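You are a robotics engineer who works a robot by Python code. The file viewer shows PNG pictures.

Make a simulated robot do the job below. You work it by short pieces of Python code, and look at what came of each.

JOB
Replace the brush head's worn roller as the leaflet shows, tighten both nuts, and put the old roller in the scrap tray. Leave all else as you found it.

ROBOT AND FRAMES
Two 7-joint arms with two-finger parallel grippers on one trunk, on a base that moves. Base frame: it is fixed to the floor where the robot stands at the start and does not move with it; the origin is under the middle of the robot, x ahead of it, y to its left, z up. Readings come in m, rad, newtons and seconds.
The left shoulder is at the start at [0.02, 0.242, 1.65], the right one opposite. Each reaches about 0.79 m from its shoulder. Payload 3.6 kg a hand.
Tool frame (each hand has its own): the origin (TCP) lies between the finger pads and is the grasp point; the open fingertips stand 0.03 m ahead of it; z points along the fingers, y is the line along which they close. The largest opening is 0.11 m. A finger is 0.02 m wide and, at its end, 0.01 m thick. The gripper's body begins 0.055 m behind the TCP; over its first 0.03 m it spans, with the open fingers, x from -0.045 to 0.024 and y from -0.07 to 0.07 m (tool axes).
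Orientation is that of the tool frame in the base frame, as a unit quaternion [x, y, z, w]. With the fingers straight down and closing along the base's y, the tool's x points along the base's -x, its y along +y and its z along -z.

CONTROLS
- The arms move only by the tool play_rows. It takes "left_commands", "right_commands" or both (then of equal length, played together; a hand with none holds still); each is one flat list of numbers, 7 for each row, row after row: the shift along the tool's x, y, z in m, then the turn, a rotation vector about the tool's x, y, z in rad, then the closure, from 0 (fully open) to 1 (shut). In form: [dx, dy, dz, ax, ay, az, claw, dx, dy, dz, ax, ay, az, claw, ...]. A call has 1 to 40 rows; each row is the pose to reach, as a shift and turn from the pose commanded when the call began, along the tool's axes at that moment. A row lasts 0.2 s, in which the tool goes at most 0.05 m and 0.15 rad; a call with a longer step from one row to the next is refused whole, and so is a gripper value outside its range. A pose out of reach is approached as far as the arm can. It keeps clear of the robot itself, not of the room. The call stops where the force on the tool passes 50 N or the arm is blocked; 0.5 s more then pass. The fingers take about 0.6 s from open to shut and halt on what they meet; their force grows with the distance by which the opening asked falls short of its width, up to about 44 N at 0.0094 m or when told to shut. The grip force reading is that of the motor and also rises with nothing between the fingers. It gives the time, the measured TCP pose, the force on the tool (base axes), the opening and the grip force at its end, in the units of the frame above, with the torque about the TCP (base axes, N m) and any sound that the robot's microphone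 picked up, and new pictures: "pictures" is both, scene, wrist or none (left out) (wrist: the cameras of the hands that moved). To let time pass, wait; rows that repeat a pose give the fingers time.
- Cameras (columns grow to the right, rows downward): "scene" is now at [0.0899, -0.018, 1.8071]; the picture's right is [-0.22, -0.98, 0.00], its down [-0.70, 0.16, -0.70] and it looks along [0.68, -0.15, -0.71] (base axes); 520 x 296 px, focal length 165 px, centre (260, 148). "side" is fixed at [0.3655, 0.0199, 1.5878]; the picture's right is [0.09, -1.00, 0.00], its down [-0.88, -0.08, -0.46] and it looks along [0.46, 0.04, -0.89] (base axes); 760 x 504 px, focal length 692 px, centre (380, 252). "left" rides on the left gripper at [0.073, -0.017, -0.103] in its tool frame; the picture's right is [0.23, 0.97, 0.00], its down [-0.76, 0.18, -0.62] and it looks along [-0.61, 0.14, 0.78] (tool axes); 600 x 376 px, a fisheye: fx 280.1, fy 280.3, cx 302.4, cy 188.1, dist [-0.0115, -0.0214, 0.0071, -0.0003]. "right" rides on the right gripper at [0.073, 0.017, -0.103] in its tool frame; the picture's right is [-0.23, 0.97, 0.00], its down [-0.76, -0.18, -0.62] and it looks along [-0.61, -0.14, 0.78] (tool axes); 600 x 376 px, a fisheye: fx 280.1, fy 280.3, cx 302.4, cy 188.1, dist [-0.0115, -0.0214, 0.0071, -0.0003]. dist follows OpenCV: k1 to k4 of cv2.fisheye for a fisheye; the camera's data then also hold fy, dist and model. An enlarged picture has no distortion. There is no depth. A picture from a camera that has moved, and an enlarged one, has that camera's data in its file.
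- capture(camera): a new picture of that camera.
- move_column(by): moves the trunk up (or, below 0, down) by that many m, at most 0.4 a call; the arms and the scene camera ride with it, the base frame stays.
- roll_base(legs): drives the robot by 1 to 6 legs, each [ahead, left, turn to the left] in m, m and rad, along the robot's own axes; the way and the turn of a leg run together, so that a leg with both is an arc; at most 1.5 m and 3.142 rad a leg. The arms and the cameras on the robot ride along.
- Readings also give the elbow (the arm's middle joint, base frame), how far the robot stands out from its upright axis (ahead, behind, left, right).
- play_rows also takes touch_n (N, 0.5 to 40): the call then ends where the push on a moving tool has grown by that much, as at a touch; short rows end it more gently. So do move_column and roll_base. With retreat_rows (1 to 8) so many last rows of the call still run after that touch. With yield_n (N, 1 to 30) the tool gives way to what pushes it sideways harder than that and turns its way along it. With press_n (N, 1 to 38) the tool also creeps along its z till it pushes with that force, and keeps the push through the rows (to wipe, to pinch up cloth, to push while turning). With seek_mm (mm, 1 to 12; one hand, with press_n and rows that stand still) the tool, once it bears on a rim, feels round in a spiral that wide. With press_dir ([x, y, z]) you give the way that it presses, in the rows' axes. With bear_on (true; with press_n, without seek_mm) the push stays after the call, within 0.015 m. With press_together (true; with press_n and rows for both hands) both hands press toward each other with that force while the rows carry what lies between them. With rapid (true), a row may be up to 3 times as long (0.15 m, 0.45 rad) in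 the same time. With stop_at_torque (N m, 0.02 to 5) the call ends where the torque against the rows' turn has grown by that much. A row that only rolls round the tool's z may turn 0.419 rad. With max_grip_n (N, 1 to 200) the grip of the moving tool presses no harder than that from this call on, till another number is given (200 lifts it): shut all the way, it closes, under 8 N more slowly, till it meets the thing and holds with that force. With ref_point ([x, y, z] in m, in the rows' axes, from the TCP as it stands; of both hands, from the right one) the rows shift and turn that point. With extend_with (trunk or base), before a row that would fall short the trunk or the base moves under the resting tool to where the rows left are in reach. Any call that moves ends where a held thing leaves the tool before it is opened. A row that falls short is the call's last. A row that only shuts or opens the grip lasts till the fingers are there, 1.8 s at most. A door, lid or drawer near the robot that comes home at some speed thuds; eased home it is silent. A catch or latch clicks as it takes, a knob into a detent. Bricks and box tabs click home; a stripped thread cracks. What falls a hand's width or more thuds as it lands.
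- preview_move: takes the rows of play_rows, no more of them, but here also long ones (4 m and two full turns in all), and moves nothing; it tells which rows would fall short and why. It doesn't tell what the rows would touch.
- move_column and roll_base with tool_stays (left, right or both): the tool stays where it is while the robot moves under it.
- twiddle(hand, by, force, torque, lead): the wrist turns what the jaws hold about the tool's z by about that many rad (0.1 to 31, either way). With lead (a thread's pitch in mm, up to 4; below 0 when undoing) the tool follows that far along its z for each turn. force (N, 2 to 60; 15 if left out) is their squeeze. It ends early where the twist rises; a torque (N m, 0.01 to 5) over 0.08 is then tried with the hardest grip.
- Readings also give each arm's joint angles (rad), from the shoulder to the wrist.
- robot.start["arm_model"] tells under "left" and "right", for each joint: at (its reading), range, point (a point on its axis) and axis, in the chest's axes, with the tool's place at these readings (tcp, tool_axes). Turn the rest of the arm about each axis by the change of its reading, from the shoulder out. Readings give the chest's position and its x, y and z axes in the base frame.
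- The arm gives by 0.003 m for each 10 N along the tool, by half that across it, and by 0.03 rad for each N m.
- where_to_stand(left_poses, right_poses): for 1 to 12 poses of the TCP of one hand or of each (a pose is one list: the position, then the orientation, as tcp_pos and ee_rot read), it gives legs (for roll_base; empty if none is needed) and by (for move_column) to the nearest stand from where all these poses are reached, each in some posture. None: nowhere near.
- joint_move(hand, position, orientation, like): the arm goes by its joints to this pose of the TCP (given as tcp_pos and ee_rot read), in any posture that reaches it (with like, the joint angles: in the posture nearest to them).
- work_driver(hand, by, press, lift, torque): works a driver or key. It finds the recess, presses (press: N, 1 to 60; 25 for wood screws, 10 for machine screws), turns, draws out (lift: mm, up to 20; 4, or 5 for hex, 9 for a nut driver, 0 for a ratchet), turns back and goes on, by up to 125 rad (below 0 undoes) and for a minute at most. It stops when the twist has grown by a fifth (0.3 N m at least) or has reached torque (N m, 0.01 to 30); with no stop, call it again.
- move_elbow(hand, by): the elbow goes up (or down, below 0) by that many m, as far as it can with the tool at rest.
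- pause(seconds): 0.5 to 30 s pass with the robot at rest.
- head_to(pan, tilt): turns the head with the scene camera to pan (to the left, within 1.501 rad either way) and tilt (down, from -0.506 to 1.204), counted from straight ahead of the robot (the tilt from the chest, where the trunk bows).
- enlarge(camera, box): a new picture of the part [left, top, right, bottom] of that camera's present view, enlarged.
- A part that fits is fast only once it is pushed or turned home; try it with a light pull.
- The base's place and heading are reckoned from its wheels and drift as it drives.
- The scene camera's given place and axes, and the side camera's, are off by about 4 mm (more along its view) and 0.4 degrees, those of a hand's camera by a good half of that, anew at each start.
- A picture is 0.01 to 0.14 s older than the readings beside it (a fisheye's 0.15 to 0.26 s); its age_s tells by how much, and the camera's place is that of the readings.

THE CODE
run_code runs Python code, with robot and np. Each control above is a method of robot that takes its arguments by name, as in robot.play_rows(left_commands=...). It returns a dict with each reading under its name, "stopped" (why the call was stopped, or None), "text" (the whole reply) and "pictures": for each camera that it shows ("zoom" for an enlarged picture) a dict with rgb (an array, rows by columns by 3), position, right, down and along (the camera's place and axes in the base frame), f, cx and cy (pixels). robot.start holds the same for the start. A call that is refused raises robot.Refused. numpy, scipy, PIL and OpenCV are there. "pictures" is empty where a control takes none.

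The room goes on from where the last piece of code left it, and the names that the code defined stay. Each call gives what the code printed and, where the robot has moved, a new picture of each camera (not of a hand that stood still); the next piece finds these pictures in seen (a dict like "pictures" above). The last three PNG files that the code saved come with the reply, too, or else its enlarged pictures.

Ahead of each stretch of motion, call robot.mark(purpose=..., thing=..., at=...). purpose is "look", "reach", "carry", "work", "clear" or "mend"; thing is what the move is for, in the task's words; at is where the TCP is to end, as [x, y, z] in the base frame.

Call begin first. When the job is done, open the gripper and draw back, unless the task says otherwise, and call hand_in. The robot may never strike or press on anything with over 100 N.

Request:
begin()

```text
The code runs in /workdir/runs/start0.
t: 0.0
left_tcp_pos: [0.3889, 0.1355, 1.1351]
left_ee_rot: [0.0, 1.0, 0.0, 0.0]
left_contact_force: [0.3, 0.2, 0.0]
left_torque: [-0.01, 0.0, 0.02]
left_opening: 0.1099
left_gripper_force: 0.0
left_joint angles: [0.201, -0.08, -0.246, 1.368, 0.599, -1.929, 0.881]
left_elbow: [0.1102, 0.2099, 1.3517]
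right_tcp_pos: [0.3805, -0.1552, 1.1365]
right_ee_rot: [0.0, 1.0, 0.0, 0.0]
right_contact_force: [-0.3, 0.9, -0.2]
right_torque: [-0.02, 0.0, -0.02]
right_opening: 0.11
right_gripper_force: 0.0
right_joint angles: [0.155, -0.093, -0.162, 1.428, 0.571, -1.95, 0.808]
right_elbow: [0.0951, -0.2068, 1.3477]
trunk travel left (down, up): [-0.763, 0.0]
robot x, y, heading: [-0.0027, -0.0002, -0.002]
stands out: [0.448, 0.27, 0.299, 0.3]
chest position: [0.0007, -0.0008, 1.6486]
chest axes: [[1.0, 0.0, 0.0007], [0.0, 1.0, 0.0], [-0.0007, 0.0, 1.0]]
head pan, tilt: [-0.222, 0.792]
at 0 s; pictures: scene, right, left, side
```

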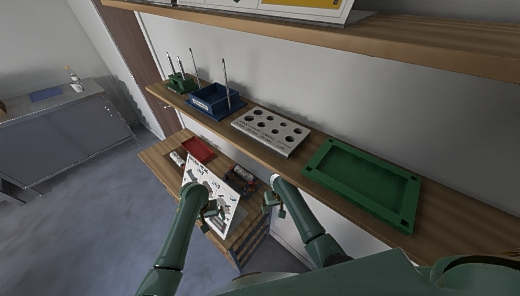

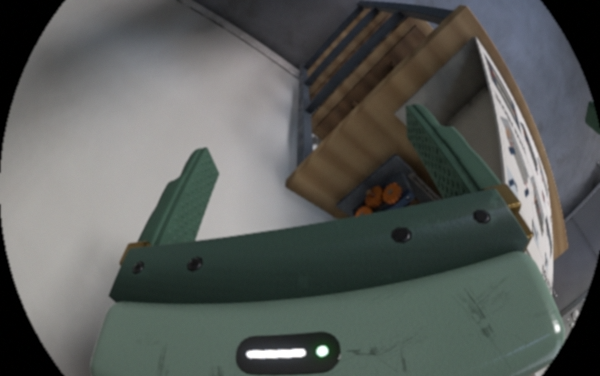

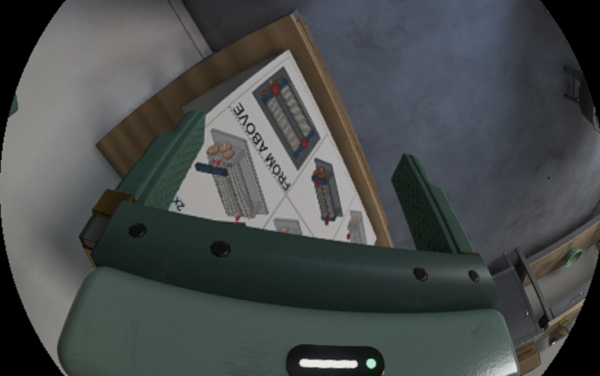

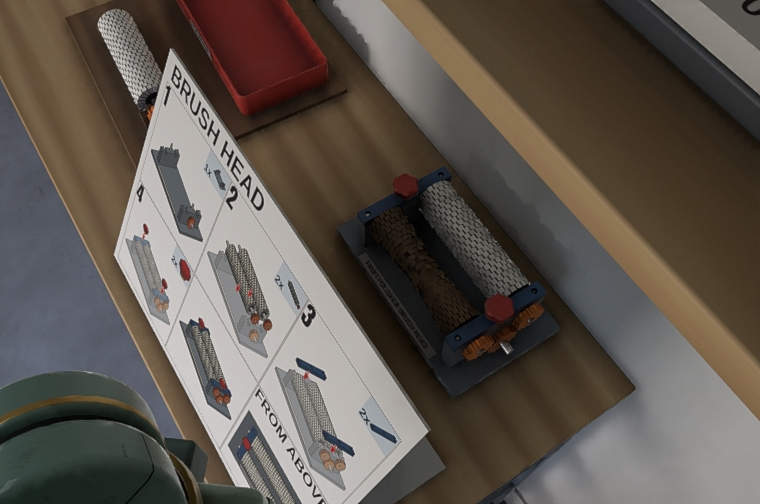

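```python
from PIL import Image
import cv2
def save(p, name, s=1):
    im = Image.fromarray(p['rgb'] if isinstance(p, dict) else p)
    if s!=1: im = im.resize((int(im.width*s), int(im.height*s)), Image.LANCZOS)
    im.save(name)
print(robot.start.keys())
print({k:(v if k!='rgb' else v.shape) for k,v in robot.start['pictures']['side'].items()})
r = robot.enlarge(camera='side', box=[320,150,580,410]); z1=r['pictures']['zoom']; save(z1,'a.png')
print({k:(v if k!='rgb' else v.shape) for k,v in z1.items()})
r = robot.enlarge(camera='side', box=[100,40,340,300]); z2=r['pictures']['zoom']; save(z2,'b.png')
r = robot.enlarge(camera='side', box=[160,240,440,504]); z3=r['pictures']['zoom']; save(z3,'c.png')
```

```text
dict_keys(['stopped', 'text', 't', 'left_tcp_pos', 'left_ee_rot', 'left_contact_force', 'left_torque', 'left_opening', 'left_gripper_force', 'left_joint angles', 'left_elbow', 'right_tcp_pos', 'right_ee_rot', 'right_contact_force', 'right_torque', 'right_opening', 'right_gripper_force', 'right_joint angles', 'right_elbow', 'trunk travel left (down, up)', 'robot x, y, heading', 'stands out', 'chest position', 'chest axes', 'head pan, tilt', 'pictures', 'arm_model'])
{'position': array([0.3655, 0.0199, 1.5878]), 'right': array([ 0.0905, -0.9959,  0.    ]), 'down': array([-0.8848, -0.0804, -0.459 ]), 'along': array([ 0.4571,  0.0415, -0.8885]), 'f': 692.4, 'cx': 380.0, 'cy': 252.0, 'age_s': 0.121, 'rgb': (504, 760, 3)}
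{'position': array([0.3655, 0.0199, 1.5878]), 'right': array([ 0.0905, -0.9959,  0.    ]), 'down': array([-0.8848, -0.0804, -0.459 ]), 'along': array([ 0.4571,  0.0415, -0.8885]), 'f': 1342.1, 'cx': 244.3, 'cy': 197.7, 'age_s': 0.121, 'rgb': (504, 760, 3)}
at 0 s; pictures: a.png, b.png, c.png
```

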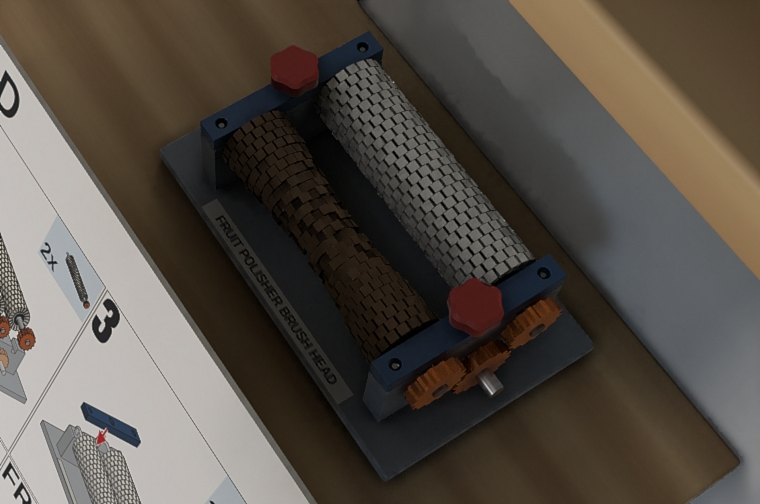

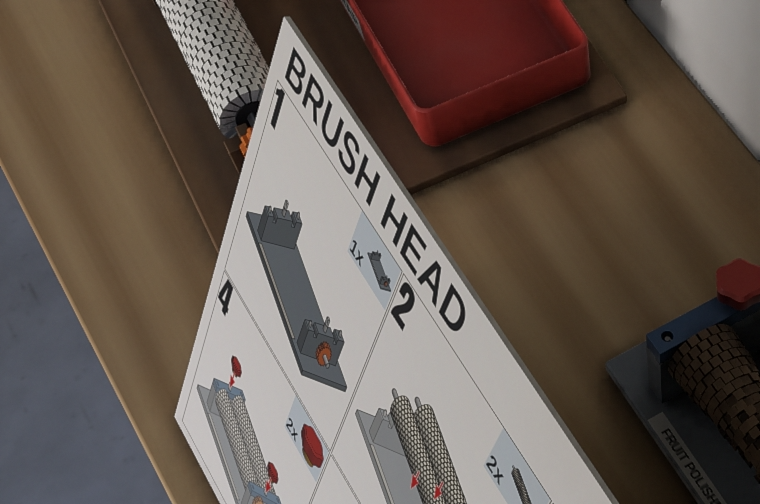

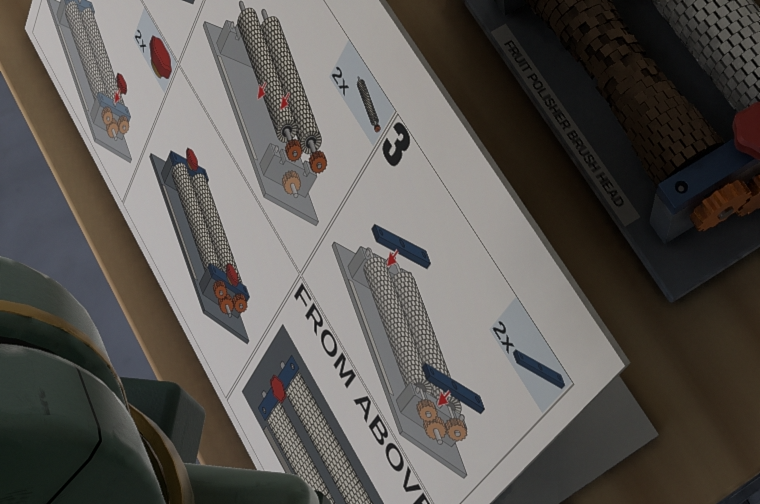

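```python
def zoom(cam, box, name=None):
    r = robot.enlarge(camera=cam, box=box); z=r['pictures']['zoom']
    if name: save(z,name)
    return z
z=zoom('side',[120,130,260,250],'a.png')
z=zoom('side',[190,230,330,365],'b.png')
z=zoom('scene',[120,110,300,270],'c.png')
print(robot.start['arm_model'])
```

```text
{'left': {'at': [0.20124, -0.07959, -0.24679, 1.36764, 0.59812, -1.92859, 0.88209], 'range': [[-1.15192, 2.96706], [-0.40143, 2.56563], [-2.56563, 2.56563], [0.03491, 2.51327], [-2.86234, 2.86234], [-2.86234, 2.86234], [-3.00197, 3.00197]], 'point': [[0.0195, 0.1737, 0.0003], [0.0195, 0.2417, 0.0003], [0.0382, 0.2343, -0.0912], [0.1094, 0.2098, -0.2982], [0.1986, 0.1855, -0.3263], [0.388, 0.1356, -0.324], [0.3879, 0.1356, -0.379]], 'axis': [[0.0, -1.0, 0.0], [0.9798, 0.0, 0.2001], [-0.1995, 0.0796, 0.9767], [-0.2549, -0.9666, 0.0267], [-0.967, 0.2546, -0.0118], [-0.6683, -0.5503, 0.5006], [0.0007, 0.0, 1.0]], 'slides': [False, False, False, False, False, False, False], 'tcp': [0.3878, 0.1356, -0.514], 'tool_axes': [[-1.0, 0.0, 0.0007], [0.0, 1.0, 0.0], [-0.0007, 0.0, -1.0]]}, 'right': {'at': [0.15533, -0.0925, -0.16232, 1.42803, 0.57002, -1.94901, 0.80861], 'range': [[-1.15192, 2.96706], [-0.40143, 2.56563], [-2.56563, 2.56563], [0.03491, 2.51327], [-2.86234, 2.86234], [-2.86234, 2.86234], [-3.00197, 3.00197]], 'point': [[0.0195, -0.1737, 0.0003], [0.0195, -0.2417, 0.0003], [0.034, -0.2331, -0.0918], [0.0961, -0.2082, -0.3018], [0.1872, -0.1903, -0.3284], [0.3801, -0.1565, -0.3233], [0.38, -0.1565, -0.3783]], 'axis': [[0.0, -1.0, 0.0], [-0.9879, 0.0, -0.1551], [0.1544, 0.0923, -0.9837], [0.1738, -0.9826, -0.0649], [0.9847, 0.1725, 0.0261], [0.626, -0.5981, -0.5005], [-0.0007, -0.0002, -1.0]], 'slides': [False, False, False, False, False, False, False], 'tcp':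 [0.3799, -0.1566, -0.5133], 'tool_axes': [[-1.0, 0.0001, 0.0007], [0.0001, 1.0, -0.0002], [-0.0007, -0.0002, -1.0]]}}
at 0 s; pictures: a.png, b.png, c.png
```

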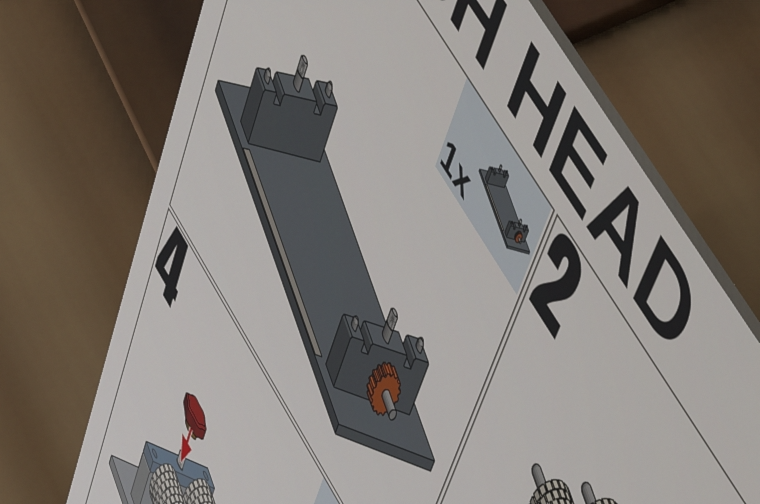

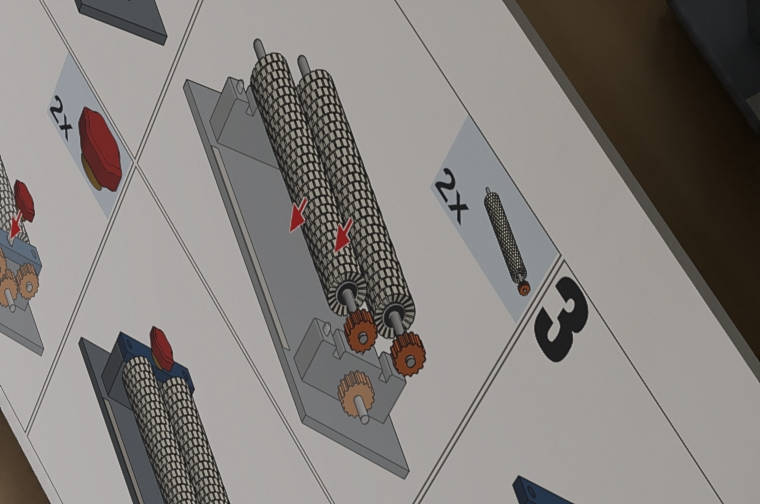

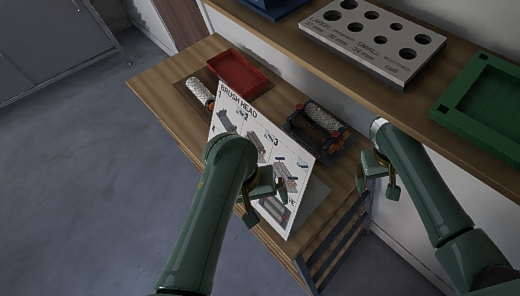

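```python
from scipy.spatial.transform import Rotation as Rot
def ray(p,u,v):
    if 'dist' in p and p.get('dist') is not None and p.get('model','')!='pinhole':
        K=np.array([[p['f'],0,p['cx']],[0,p.get('fy',p['f']),p['cy']],[0,0,1]],float)
        x,y=cv2.fisheye.undistortPoints(np.array([[[u,v]]],float),K,np.array(p['dist'],float))[0,0]
    else:
        x=(u-p['cx'])/p['f']; y=(v-p['cy'])/p.get('fy',p['f'])
    d=np.array(p['right'])*x+np.array(p['down'])*y+np.array(p['along'])
    return np.array(p['position'],float), d/np.linalg.norm(d)
def proj(p,X):
    d=np.array(X,float)-p['position']
    c=np.array([d@p['right'],d@p['down'],d@p['along']])
    if 'dist' in p and p.get('dist') is not None and p.get('model','')!='pinhole':
        r=np.hypot(c[0],c[1]); th=np.arctan2(r,c[2]); k=p['dist']
        td=th*(1+k[0]*th**2+k[1]*th**4+k[2]*th**6+k[3]*th**8)
        return np.array([p['cx']+p['f']*td*c[0]/r, p['cy']+p.get('fy',p['f'])*td*c[1]/r])
    return np.array([p['cx']+p['f']*c[0]/c[2], p['cy']+p.get('fy',p['f'])*c[1]/c[2]])
def onz(p,u,v,z):
    o,d=ray(p,u,v); return o+d*(z-o[2])/d[2]
def tri(*obs):
    A=np.zeros((3,3));b=np.zeros(3); rs=[]
    for p,u,v in obs:
        o,d=ray(p,u,v); M=np.eye(3)-np.outer(d,d); A+=M;b+=M@o; rs.append((o,M))
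    X=np.linalg.solve(A,b)
    return X,[float(np.linalg.norm(M@(X-o))) for o,M in rs]
np.set_printoptions(precision=4,suppress=True)
sc1=zoom('scene',[200,155,286,205]); save(sc1,'a.png',2)
sc2=zoom('scene',[140,122,226,180]); save(sc2,'b.png',2)
sd1=zoom('side',[330,160,570,400]); save(sd1,'c.png',2)
```

```text
at 0 s; pictures: a.png, b.png, c.png
```

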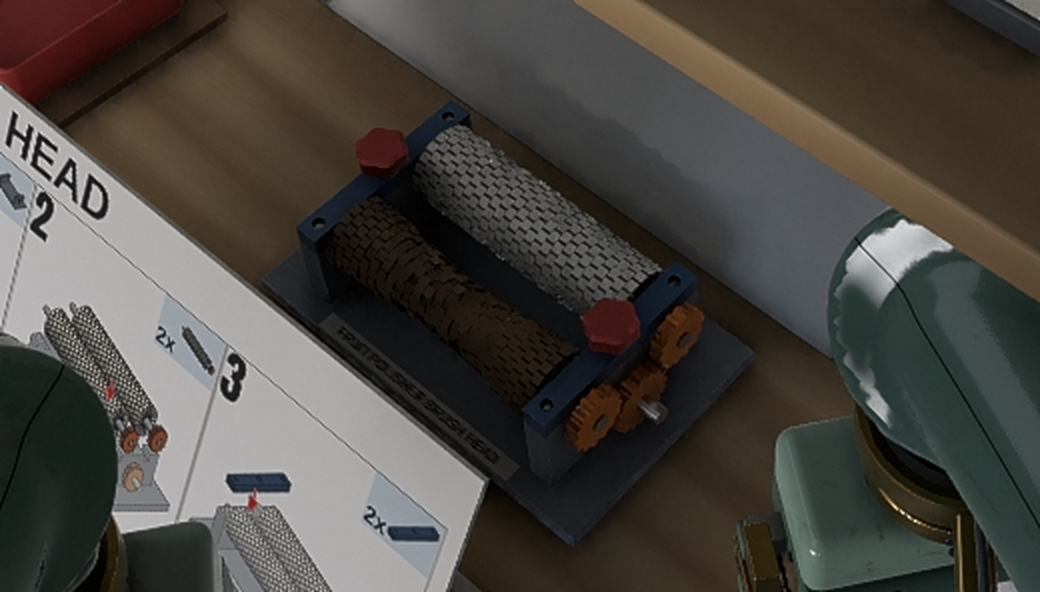

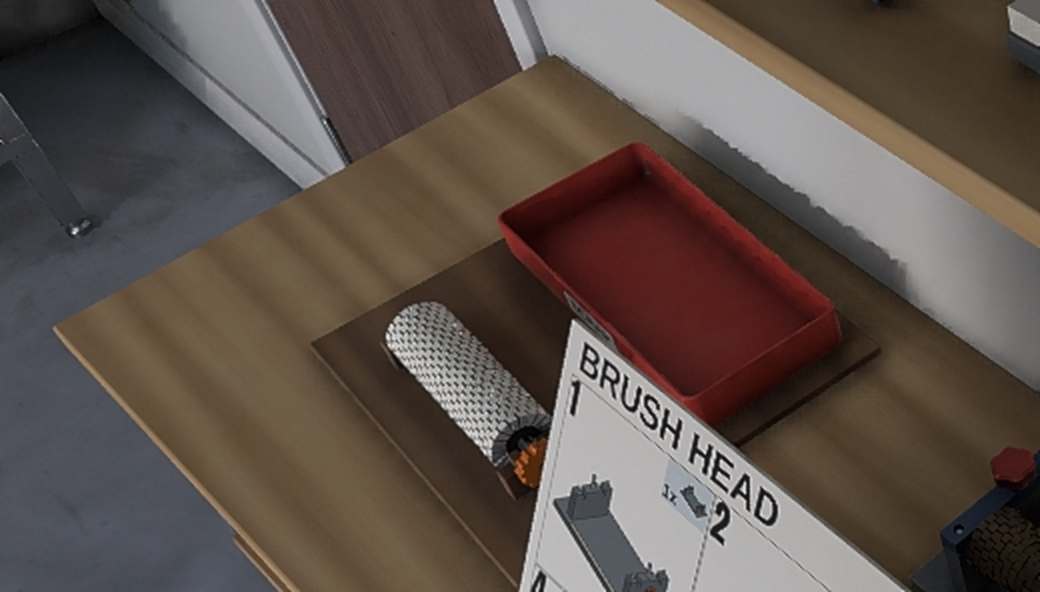

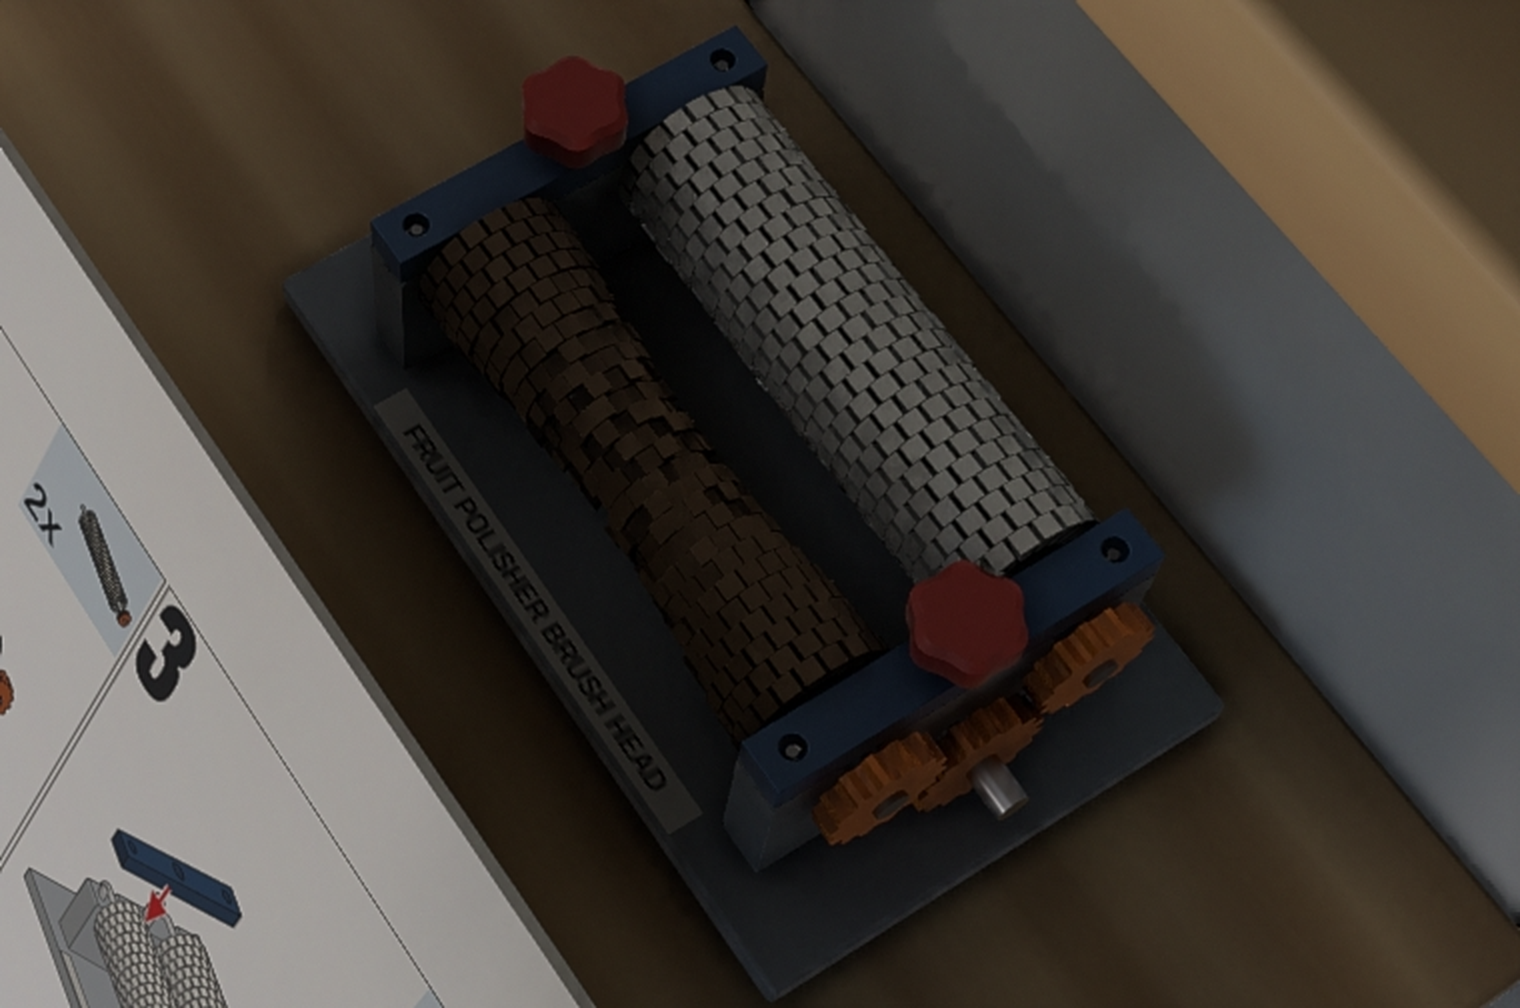

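```python
pairs={'nutFar':((382,148),(574,104)),'nutNear':((611,322),(967,616)),
'h_far_front':((319,223),(416,224)),'h_far_back':((448,117),(722,60)),
'h_near_front':((546,405),(792,747)),'h_near_back':((674,280),(1115,549)),
'plate_far_front':((263,281),(284,286)),'plate_near_front':((572,540),(771,992)),'plate_near_back':((753,351),(1222,707))}
P={}
for k,(a,b) in pairs.items():
    X,e=tri((sc1,a[0]/2,a[1]/2),(sd1,b[0]/2,b[1]/2)); P[k]=X; print(k,X,np.round(e,4))
side0=robot.start['pictures']['side']; scene0=robot.start['pictures']['scene']
for k,(pa,a,b) in {'mat corner':(sc2,(880,348),(347,89)),'leaf top L':(sc2,(573,319),(171,48)),'leaf top R':(sc1,(487,481),(430,429)),
   'tray near front rim':(sc2,(690,396),(244,97)),'tray near back rim':(sc2,(835,308),(327,63)),'new roller far end':(sc2,(420,303),(115,9))}.items():
    X,e=tri((pa,a[0]/2,a[1]/2),(side0,*b)); P[k]=X; print(k,X,np.round(e,4))
for c in ['left','right']:
    print({k:(v if k!='rgb' else v.shape) for k,v in robot.start['pictures'][c].items()})
save(scene0,'a.png',3); save(robot.start['pictures']['right'],'b.png',2); save(side0,'c.png',2)
```

```text
nutFar [0.7852 0.0241 0.9416] [0.0053 0.0053]
nutNear [ 0.6565 -0.0823  0.9241] [0.0045 0.0045]
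h_far_front [0.7484 0.0628 0.9341] [0.0049 0.0049]
h_far_back [ 0.8273 -0.015   0.906 ] [0.005 0.005]
h_near_front [ 0.621  -0.0413  0.9157] [0.0044 0.0044]
h_near_back [ 0.6875 -0.1226  0.9046] [0.0043 0.0043]
plate_far_front [0.7539 0.1009 0.8841] [0.005 0.005]
plate_near_front [ 0.5777 -0.0439  0.8521] [0.0044 0.0044]
plate_near_back [ 0.6717 -0.1639  0.8429] [0.0045 0.0045]
mat corner [0.9412 0.1086 0.907 ] [0.0054 0.0054]
leaf top L [0.745  0.2207 1.1727] [0.0009 0.0009]
leaf top R [ 0.4802 -0.0082  1.1053] [0.0037 0.0037]
tray near front rim [0.8563 0.2152 0.9813] [0.0017 0.0017]
tray near back rim [0.891  0.1217 1.0057] [0.0048 0.0048]
new roller far end [0.9538 0.3818 1.0043] [0.0003 0.0003]
{'position': array([0.3146, 0.118 , 1.2391]), 'right': array([-0.2257,  0.9742, -0.0004]), 'down': array([0.7614, 0.1766, 0.6238]), 'along': array([ 0.6078,  0.1405, -0.7816]), 'f': 280.1, 'cx': 302.4, 'cy': 188.1, 'fy': 280.3, 'dist': array([-0.0115, -0.0214,  0.0071, -0.0003]), 'model': 'fisheye', 'age_s': 0.235, 'rgb': (376, 600, 3)}
{'position': array([ 0.3079, -0.1411,  1.2387]), 'right': array([ 0.228 ,  0.9736, -0.0006]), 'down': array([ 0.7622, -0.1781,  0.6223]), 'along': array([ 0.6057, -0.1424, -0.7828]), 'f': 280.1, 'cx': 302.4, 'cy': 188.1, 'fy': 280.3, 'dist': array([-0.0115, -0.0214,  0.0071, -0.0003]), 'model': 'fisheye', 'age_s': 0.2, 'rgb': (376, 600, 3)}
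at 0 s; pictures: a.png, b.png, c.png
```

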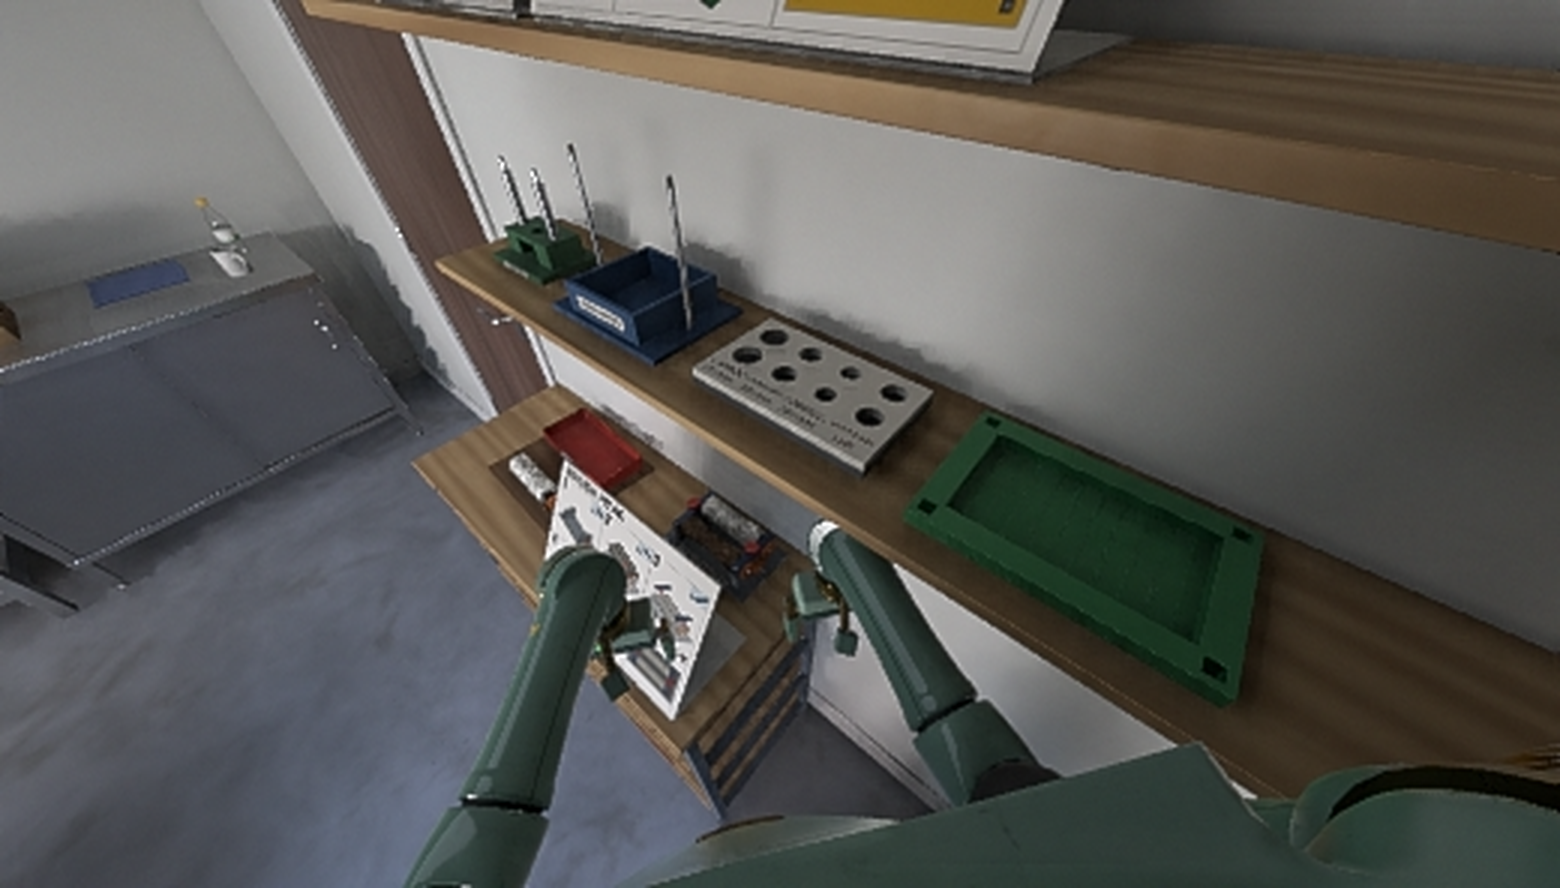

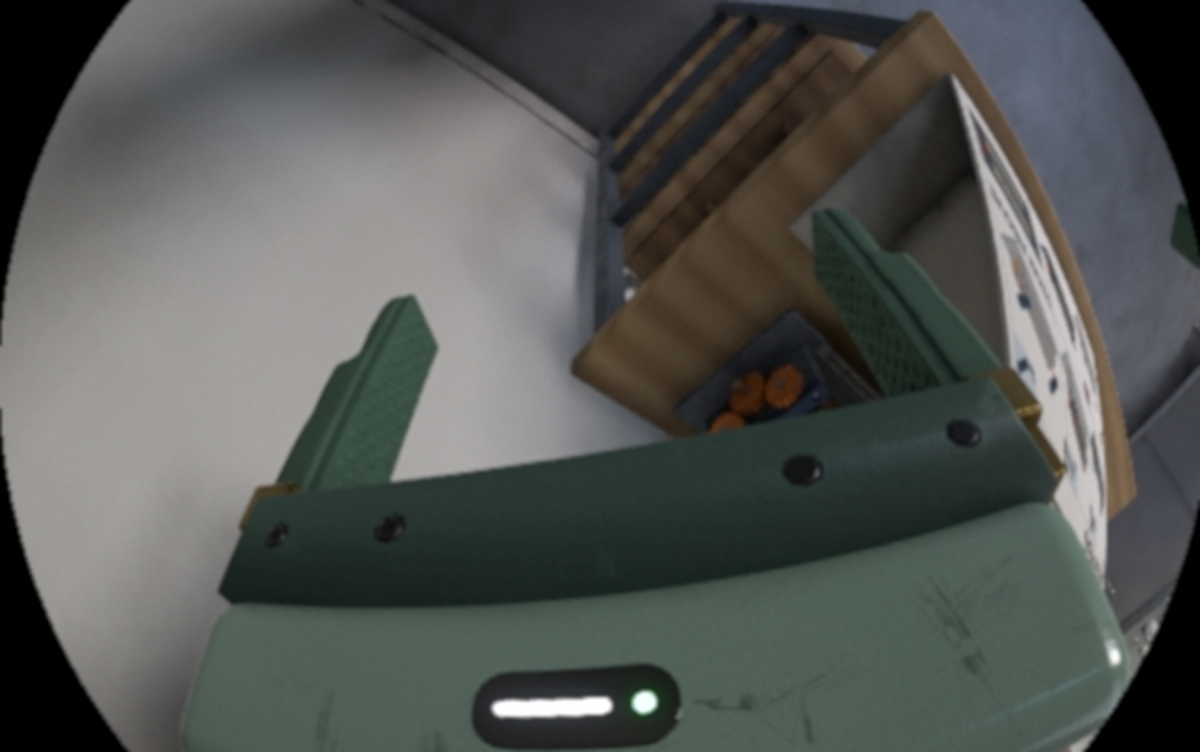

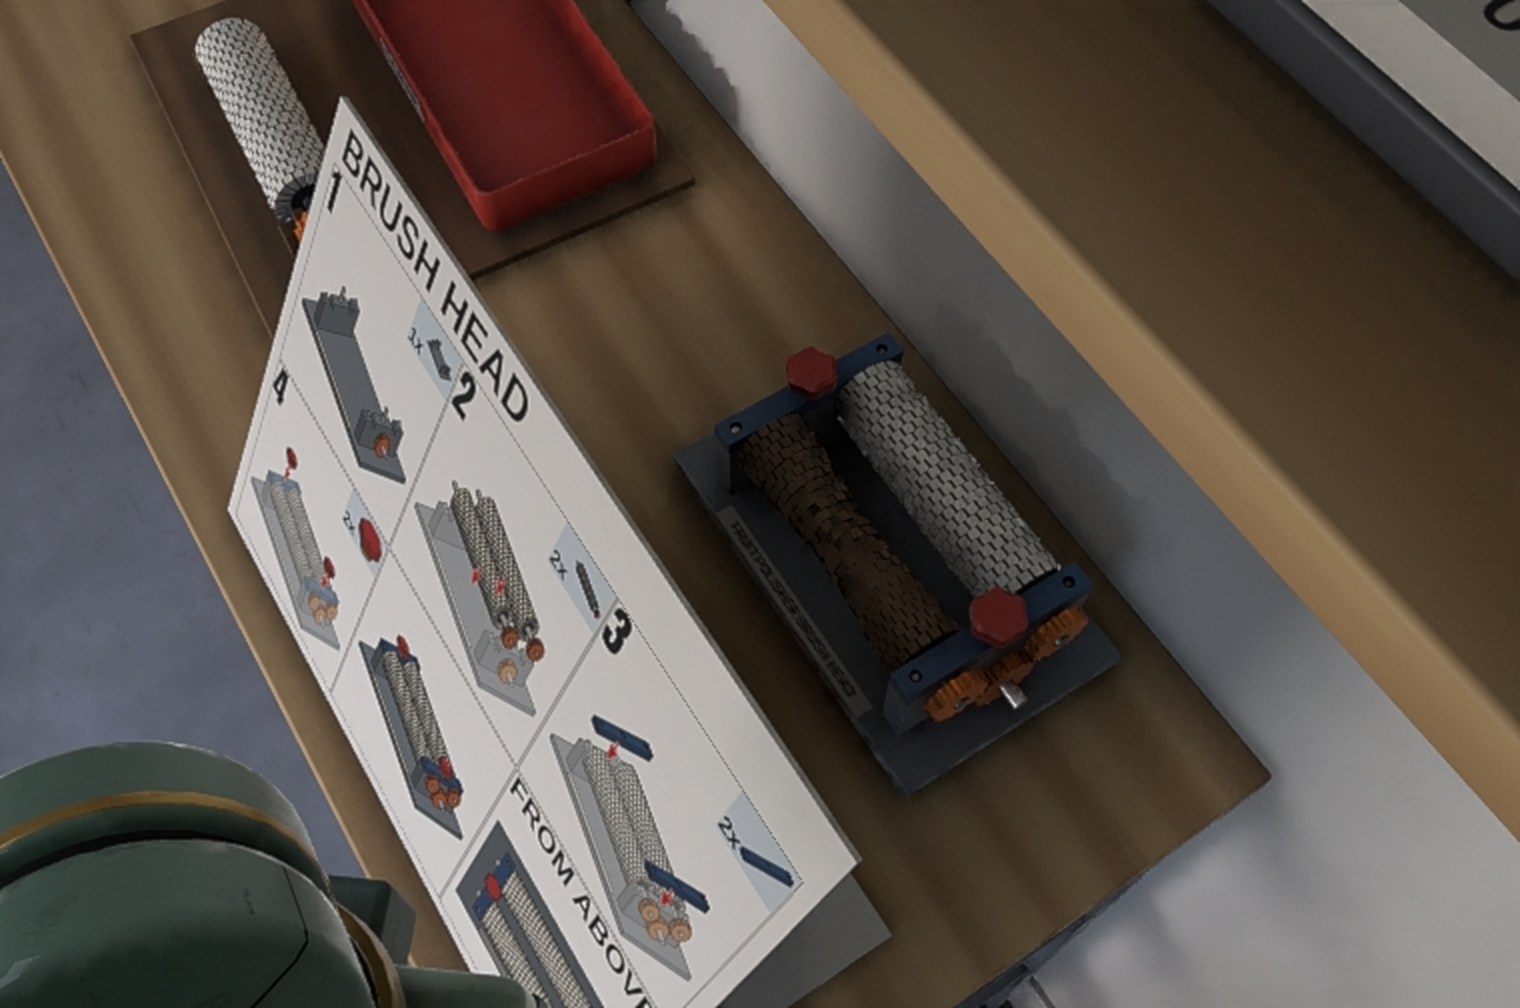

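```python
rz1=zoom('right',[275,130,455,240]); save(rz1,'a.png',2)
rz2=zoom('right',[370,0,540,130]); save(rz2,'b.png',2)
lz1=zoom('left',[80,0,400,240]); save(lz1,'c.png',2)
print({k:(v if k!='rgb' else v.shape) for k,v in rz1.items()})
```

```text
{'position': array([ 0.3079, -0.1411,  1.2387]), 'right': array([ 0.228 ,  0.9736, -0.0006]), 'down': array([ 0.7622, -0.1781,  0.6223]), 'along': array([ 0.6057, -0.1424, -0.7828]), 'f': 832.3, 'cx': 82.7, 'cy': 310.8, 'age_s': 0.2, 'rgb': (600, 600, 3)}
at 0 s; pictures: a.png, b.png, c.png
```

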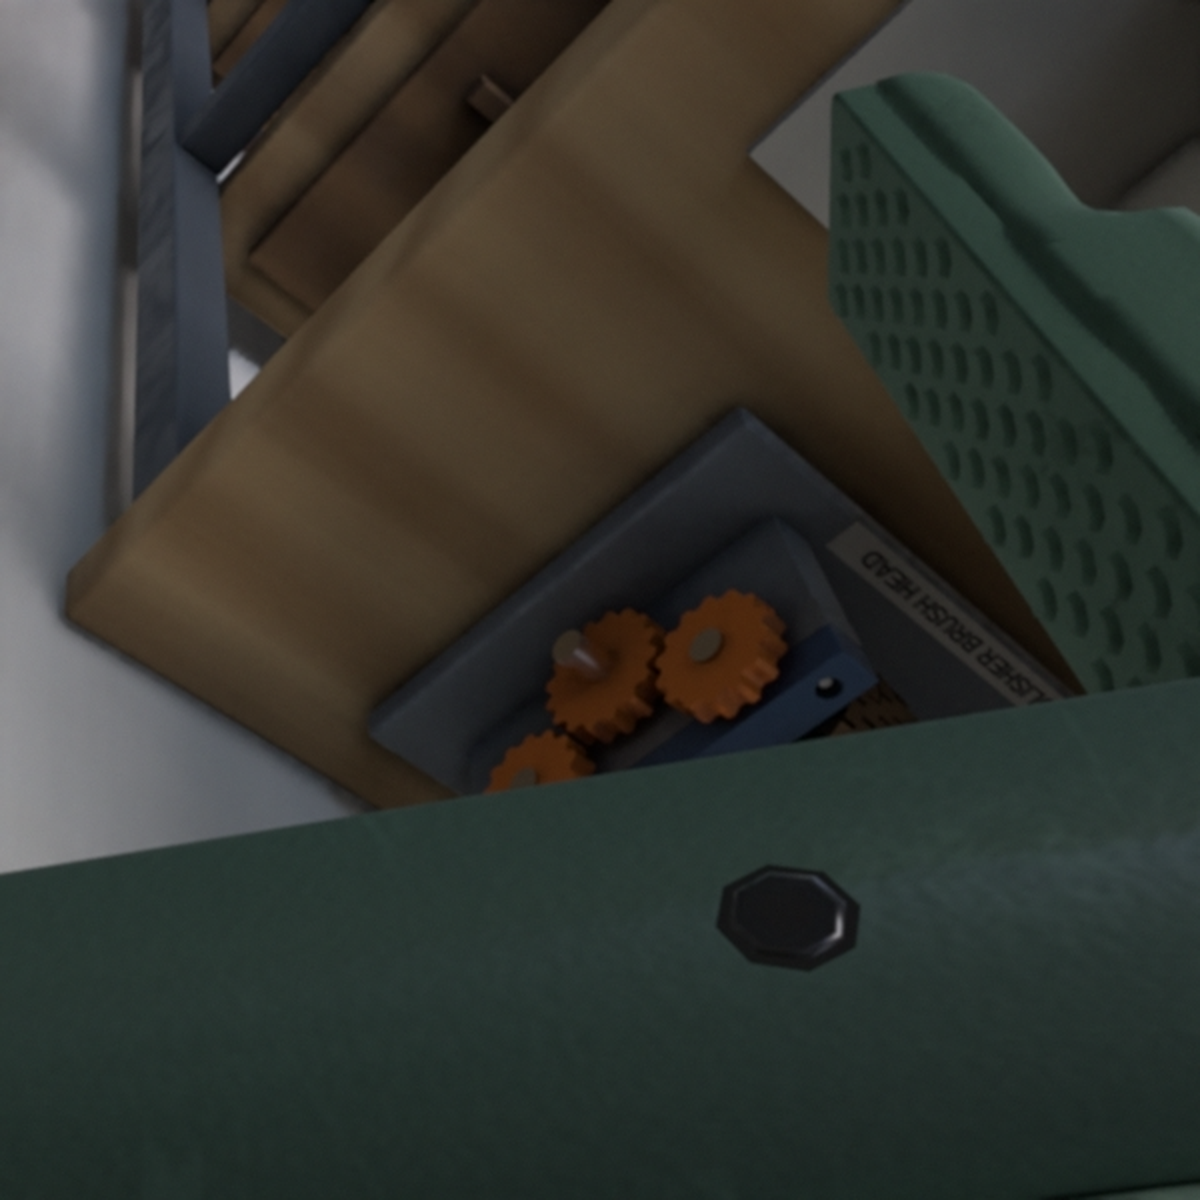

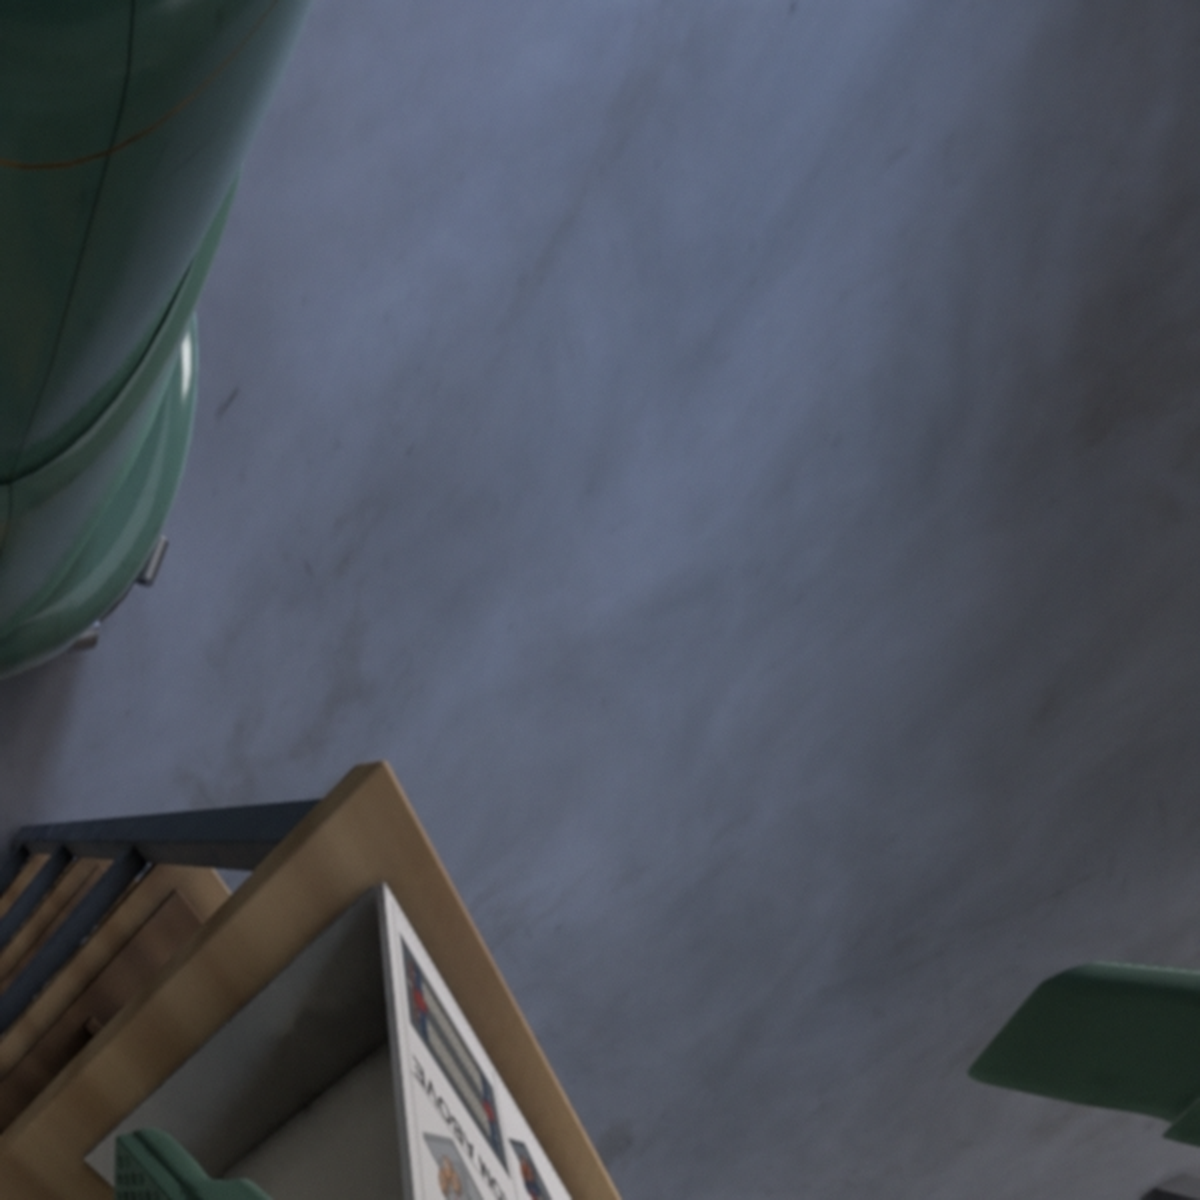

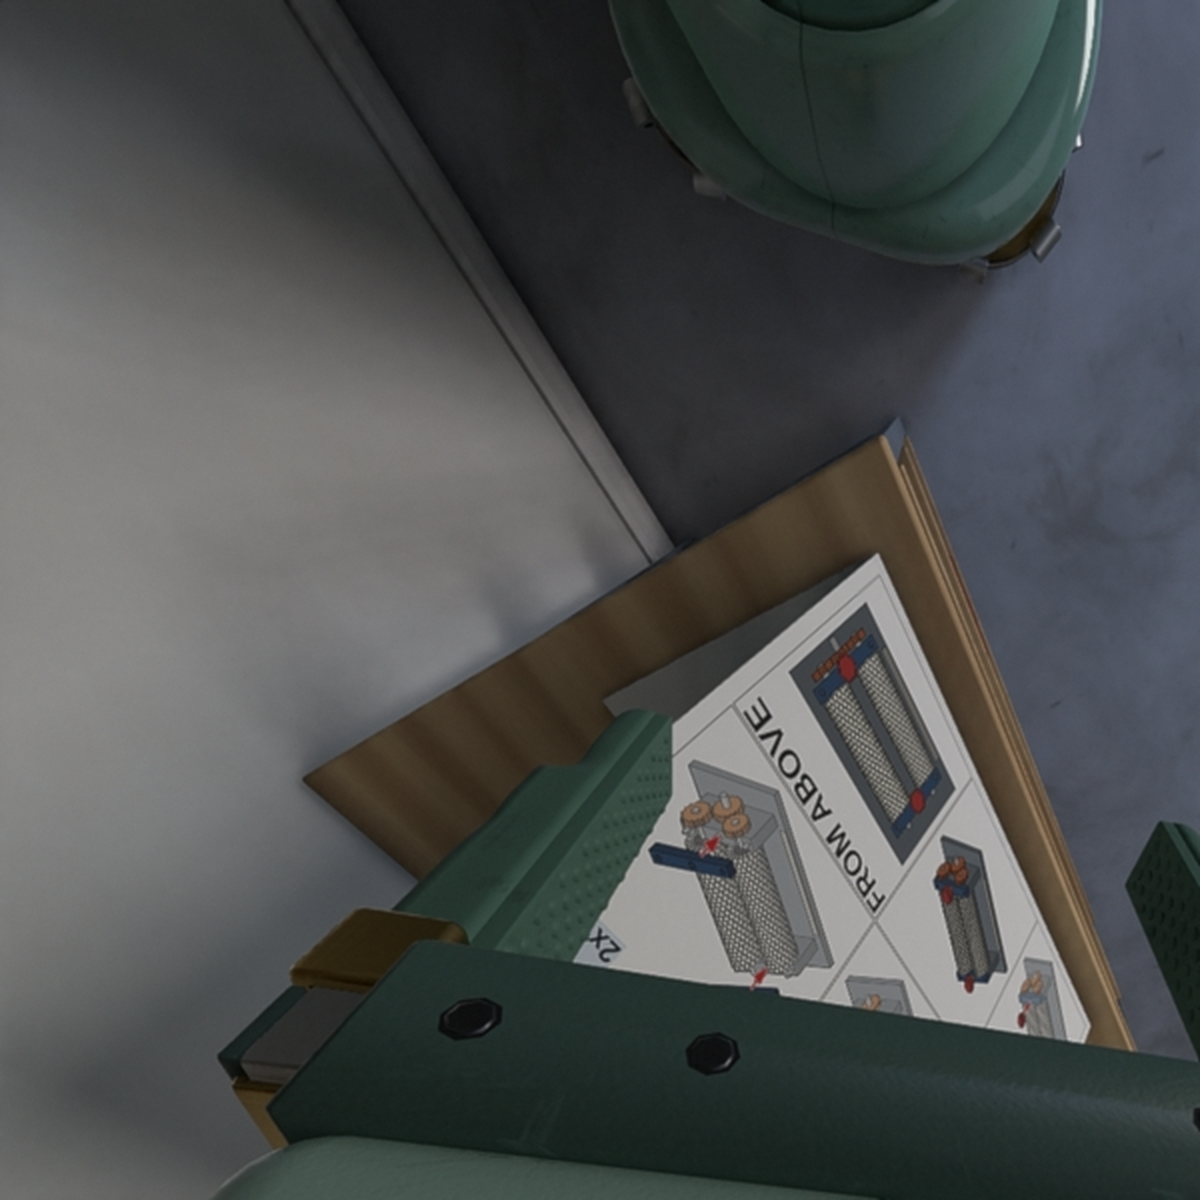

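```python
sc3=zoom('scene',[190,190,300,256]); save(sc3,'a.png',2)
sc4=zoom('scene',[130,70,300,180]); save(sc4,'b.png',2)
sd2=zoom('side',[40,0,360,200]); save(sd2,'c.png',2)
```

```text
at 0 s; pictures: a.png, b.png, c.png
```

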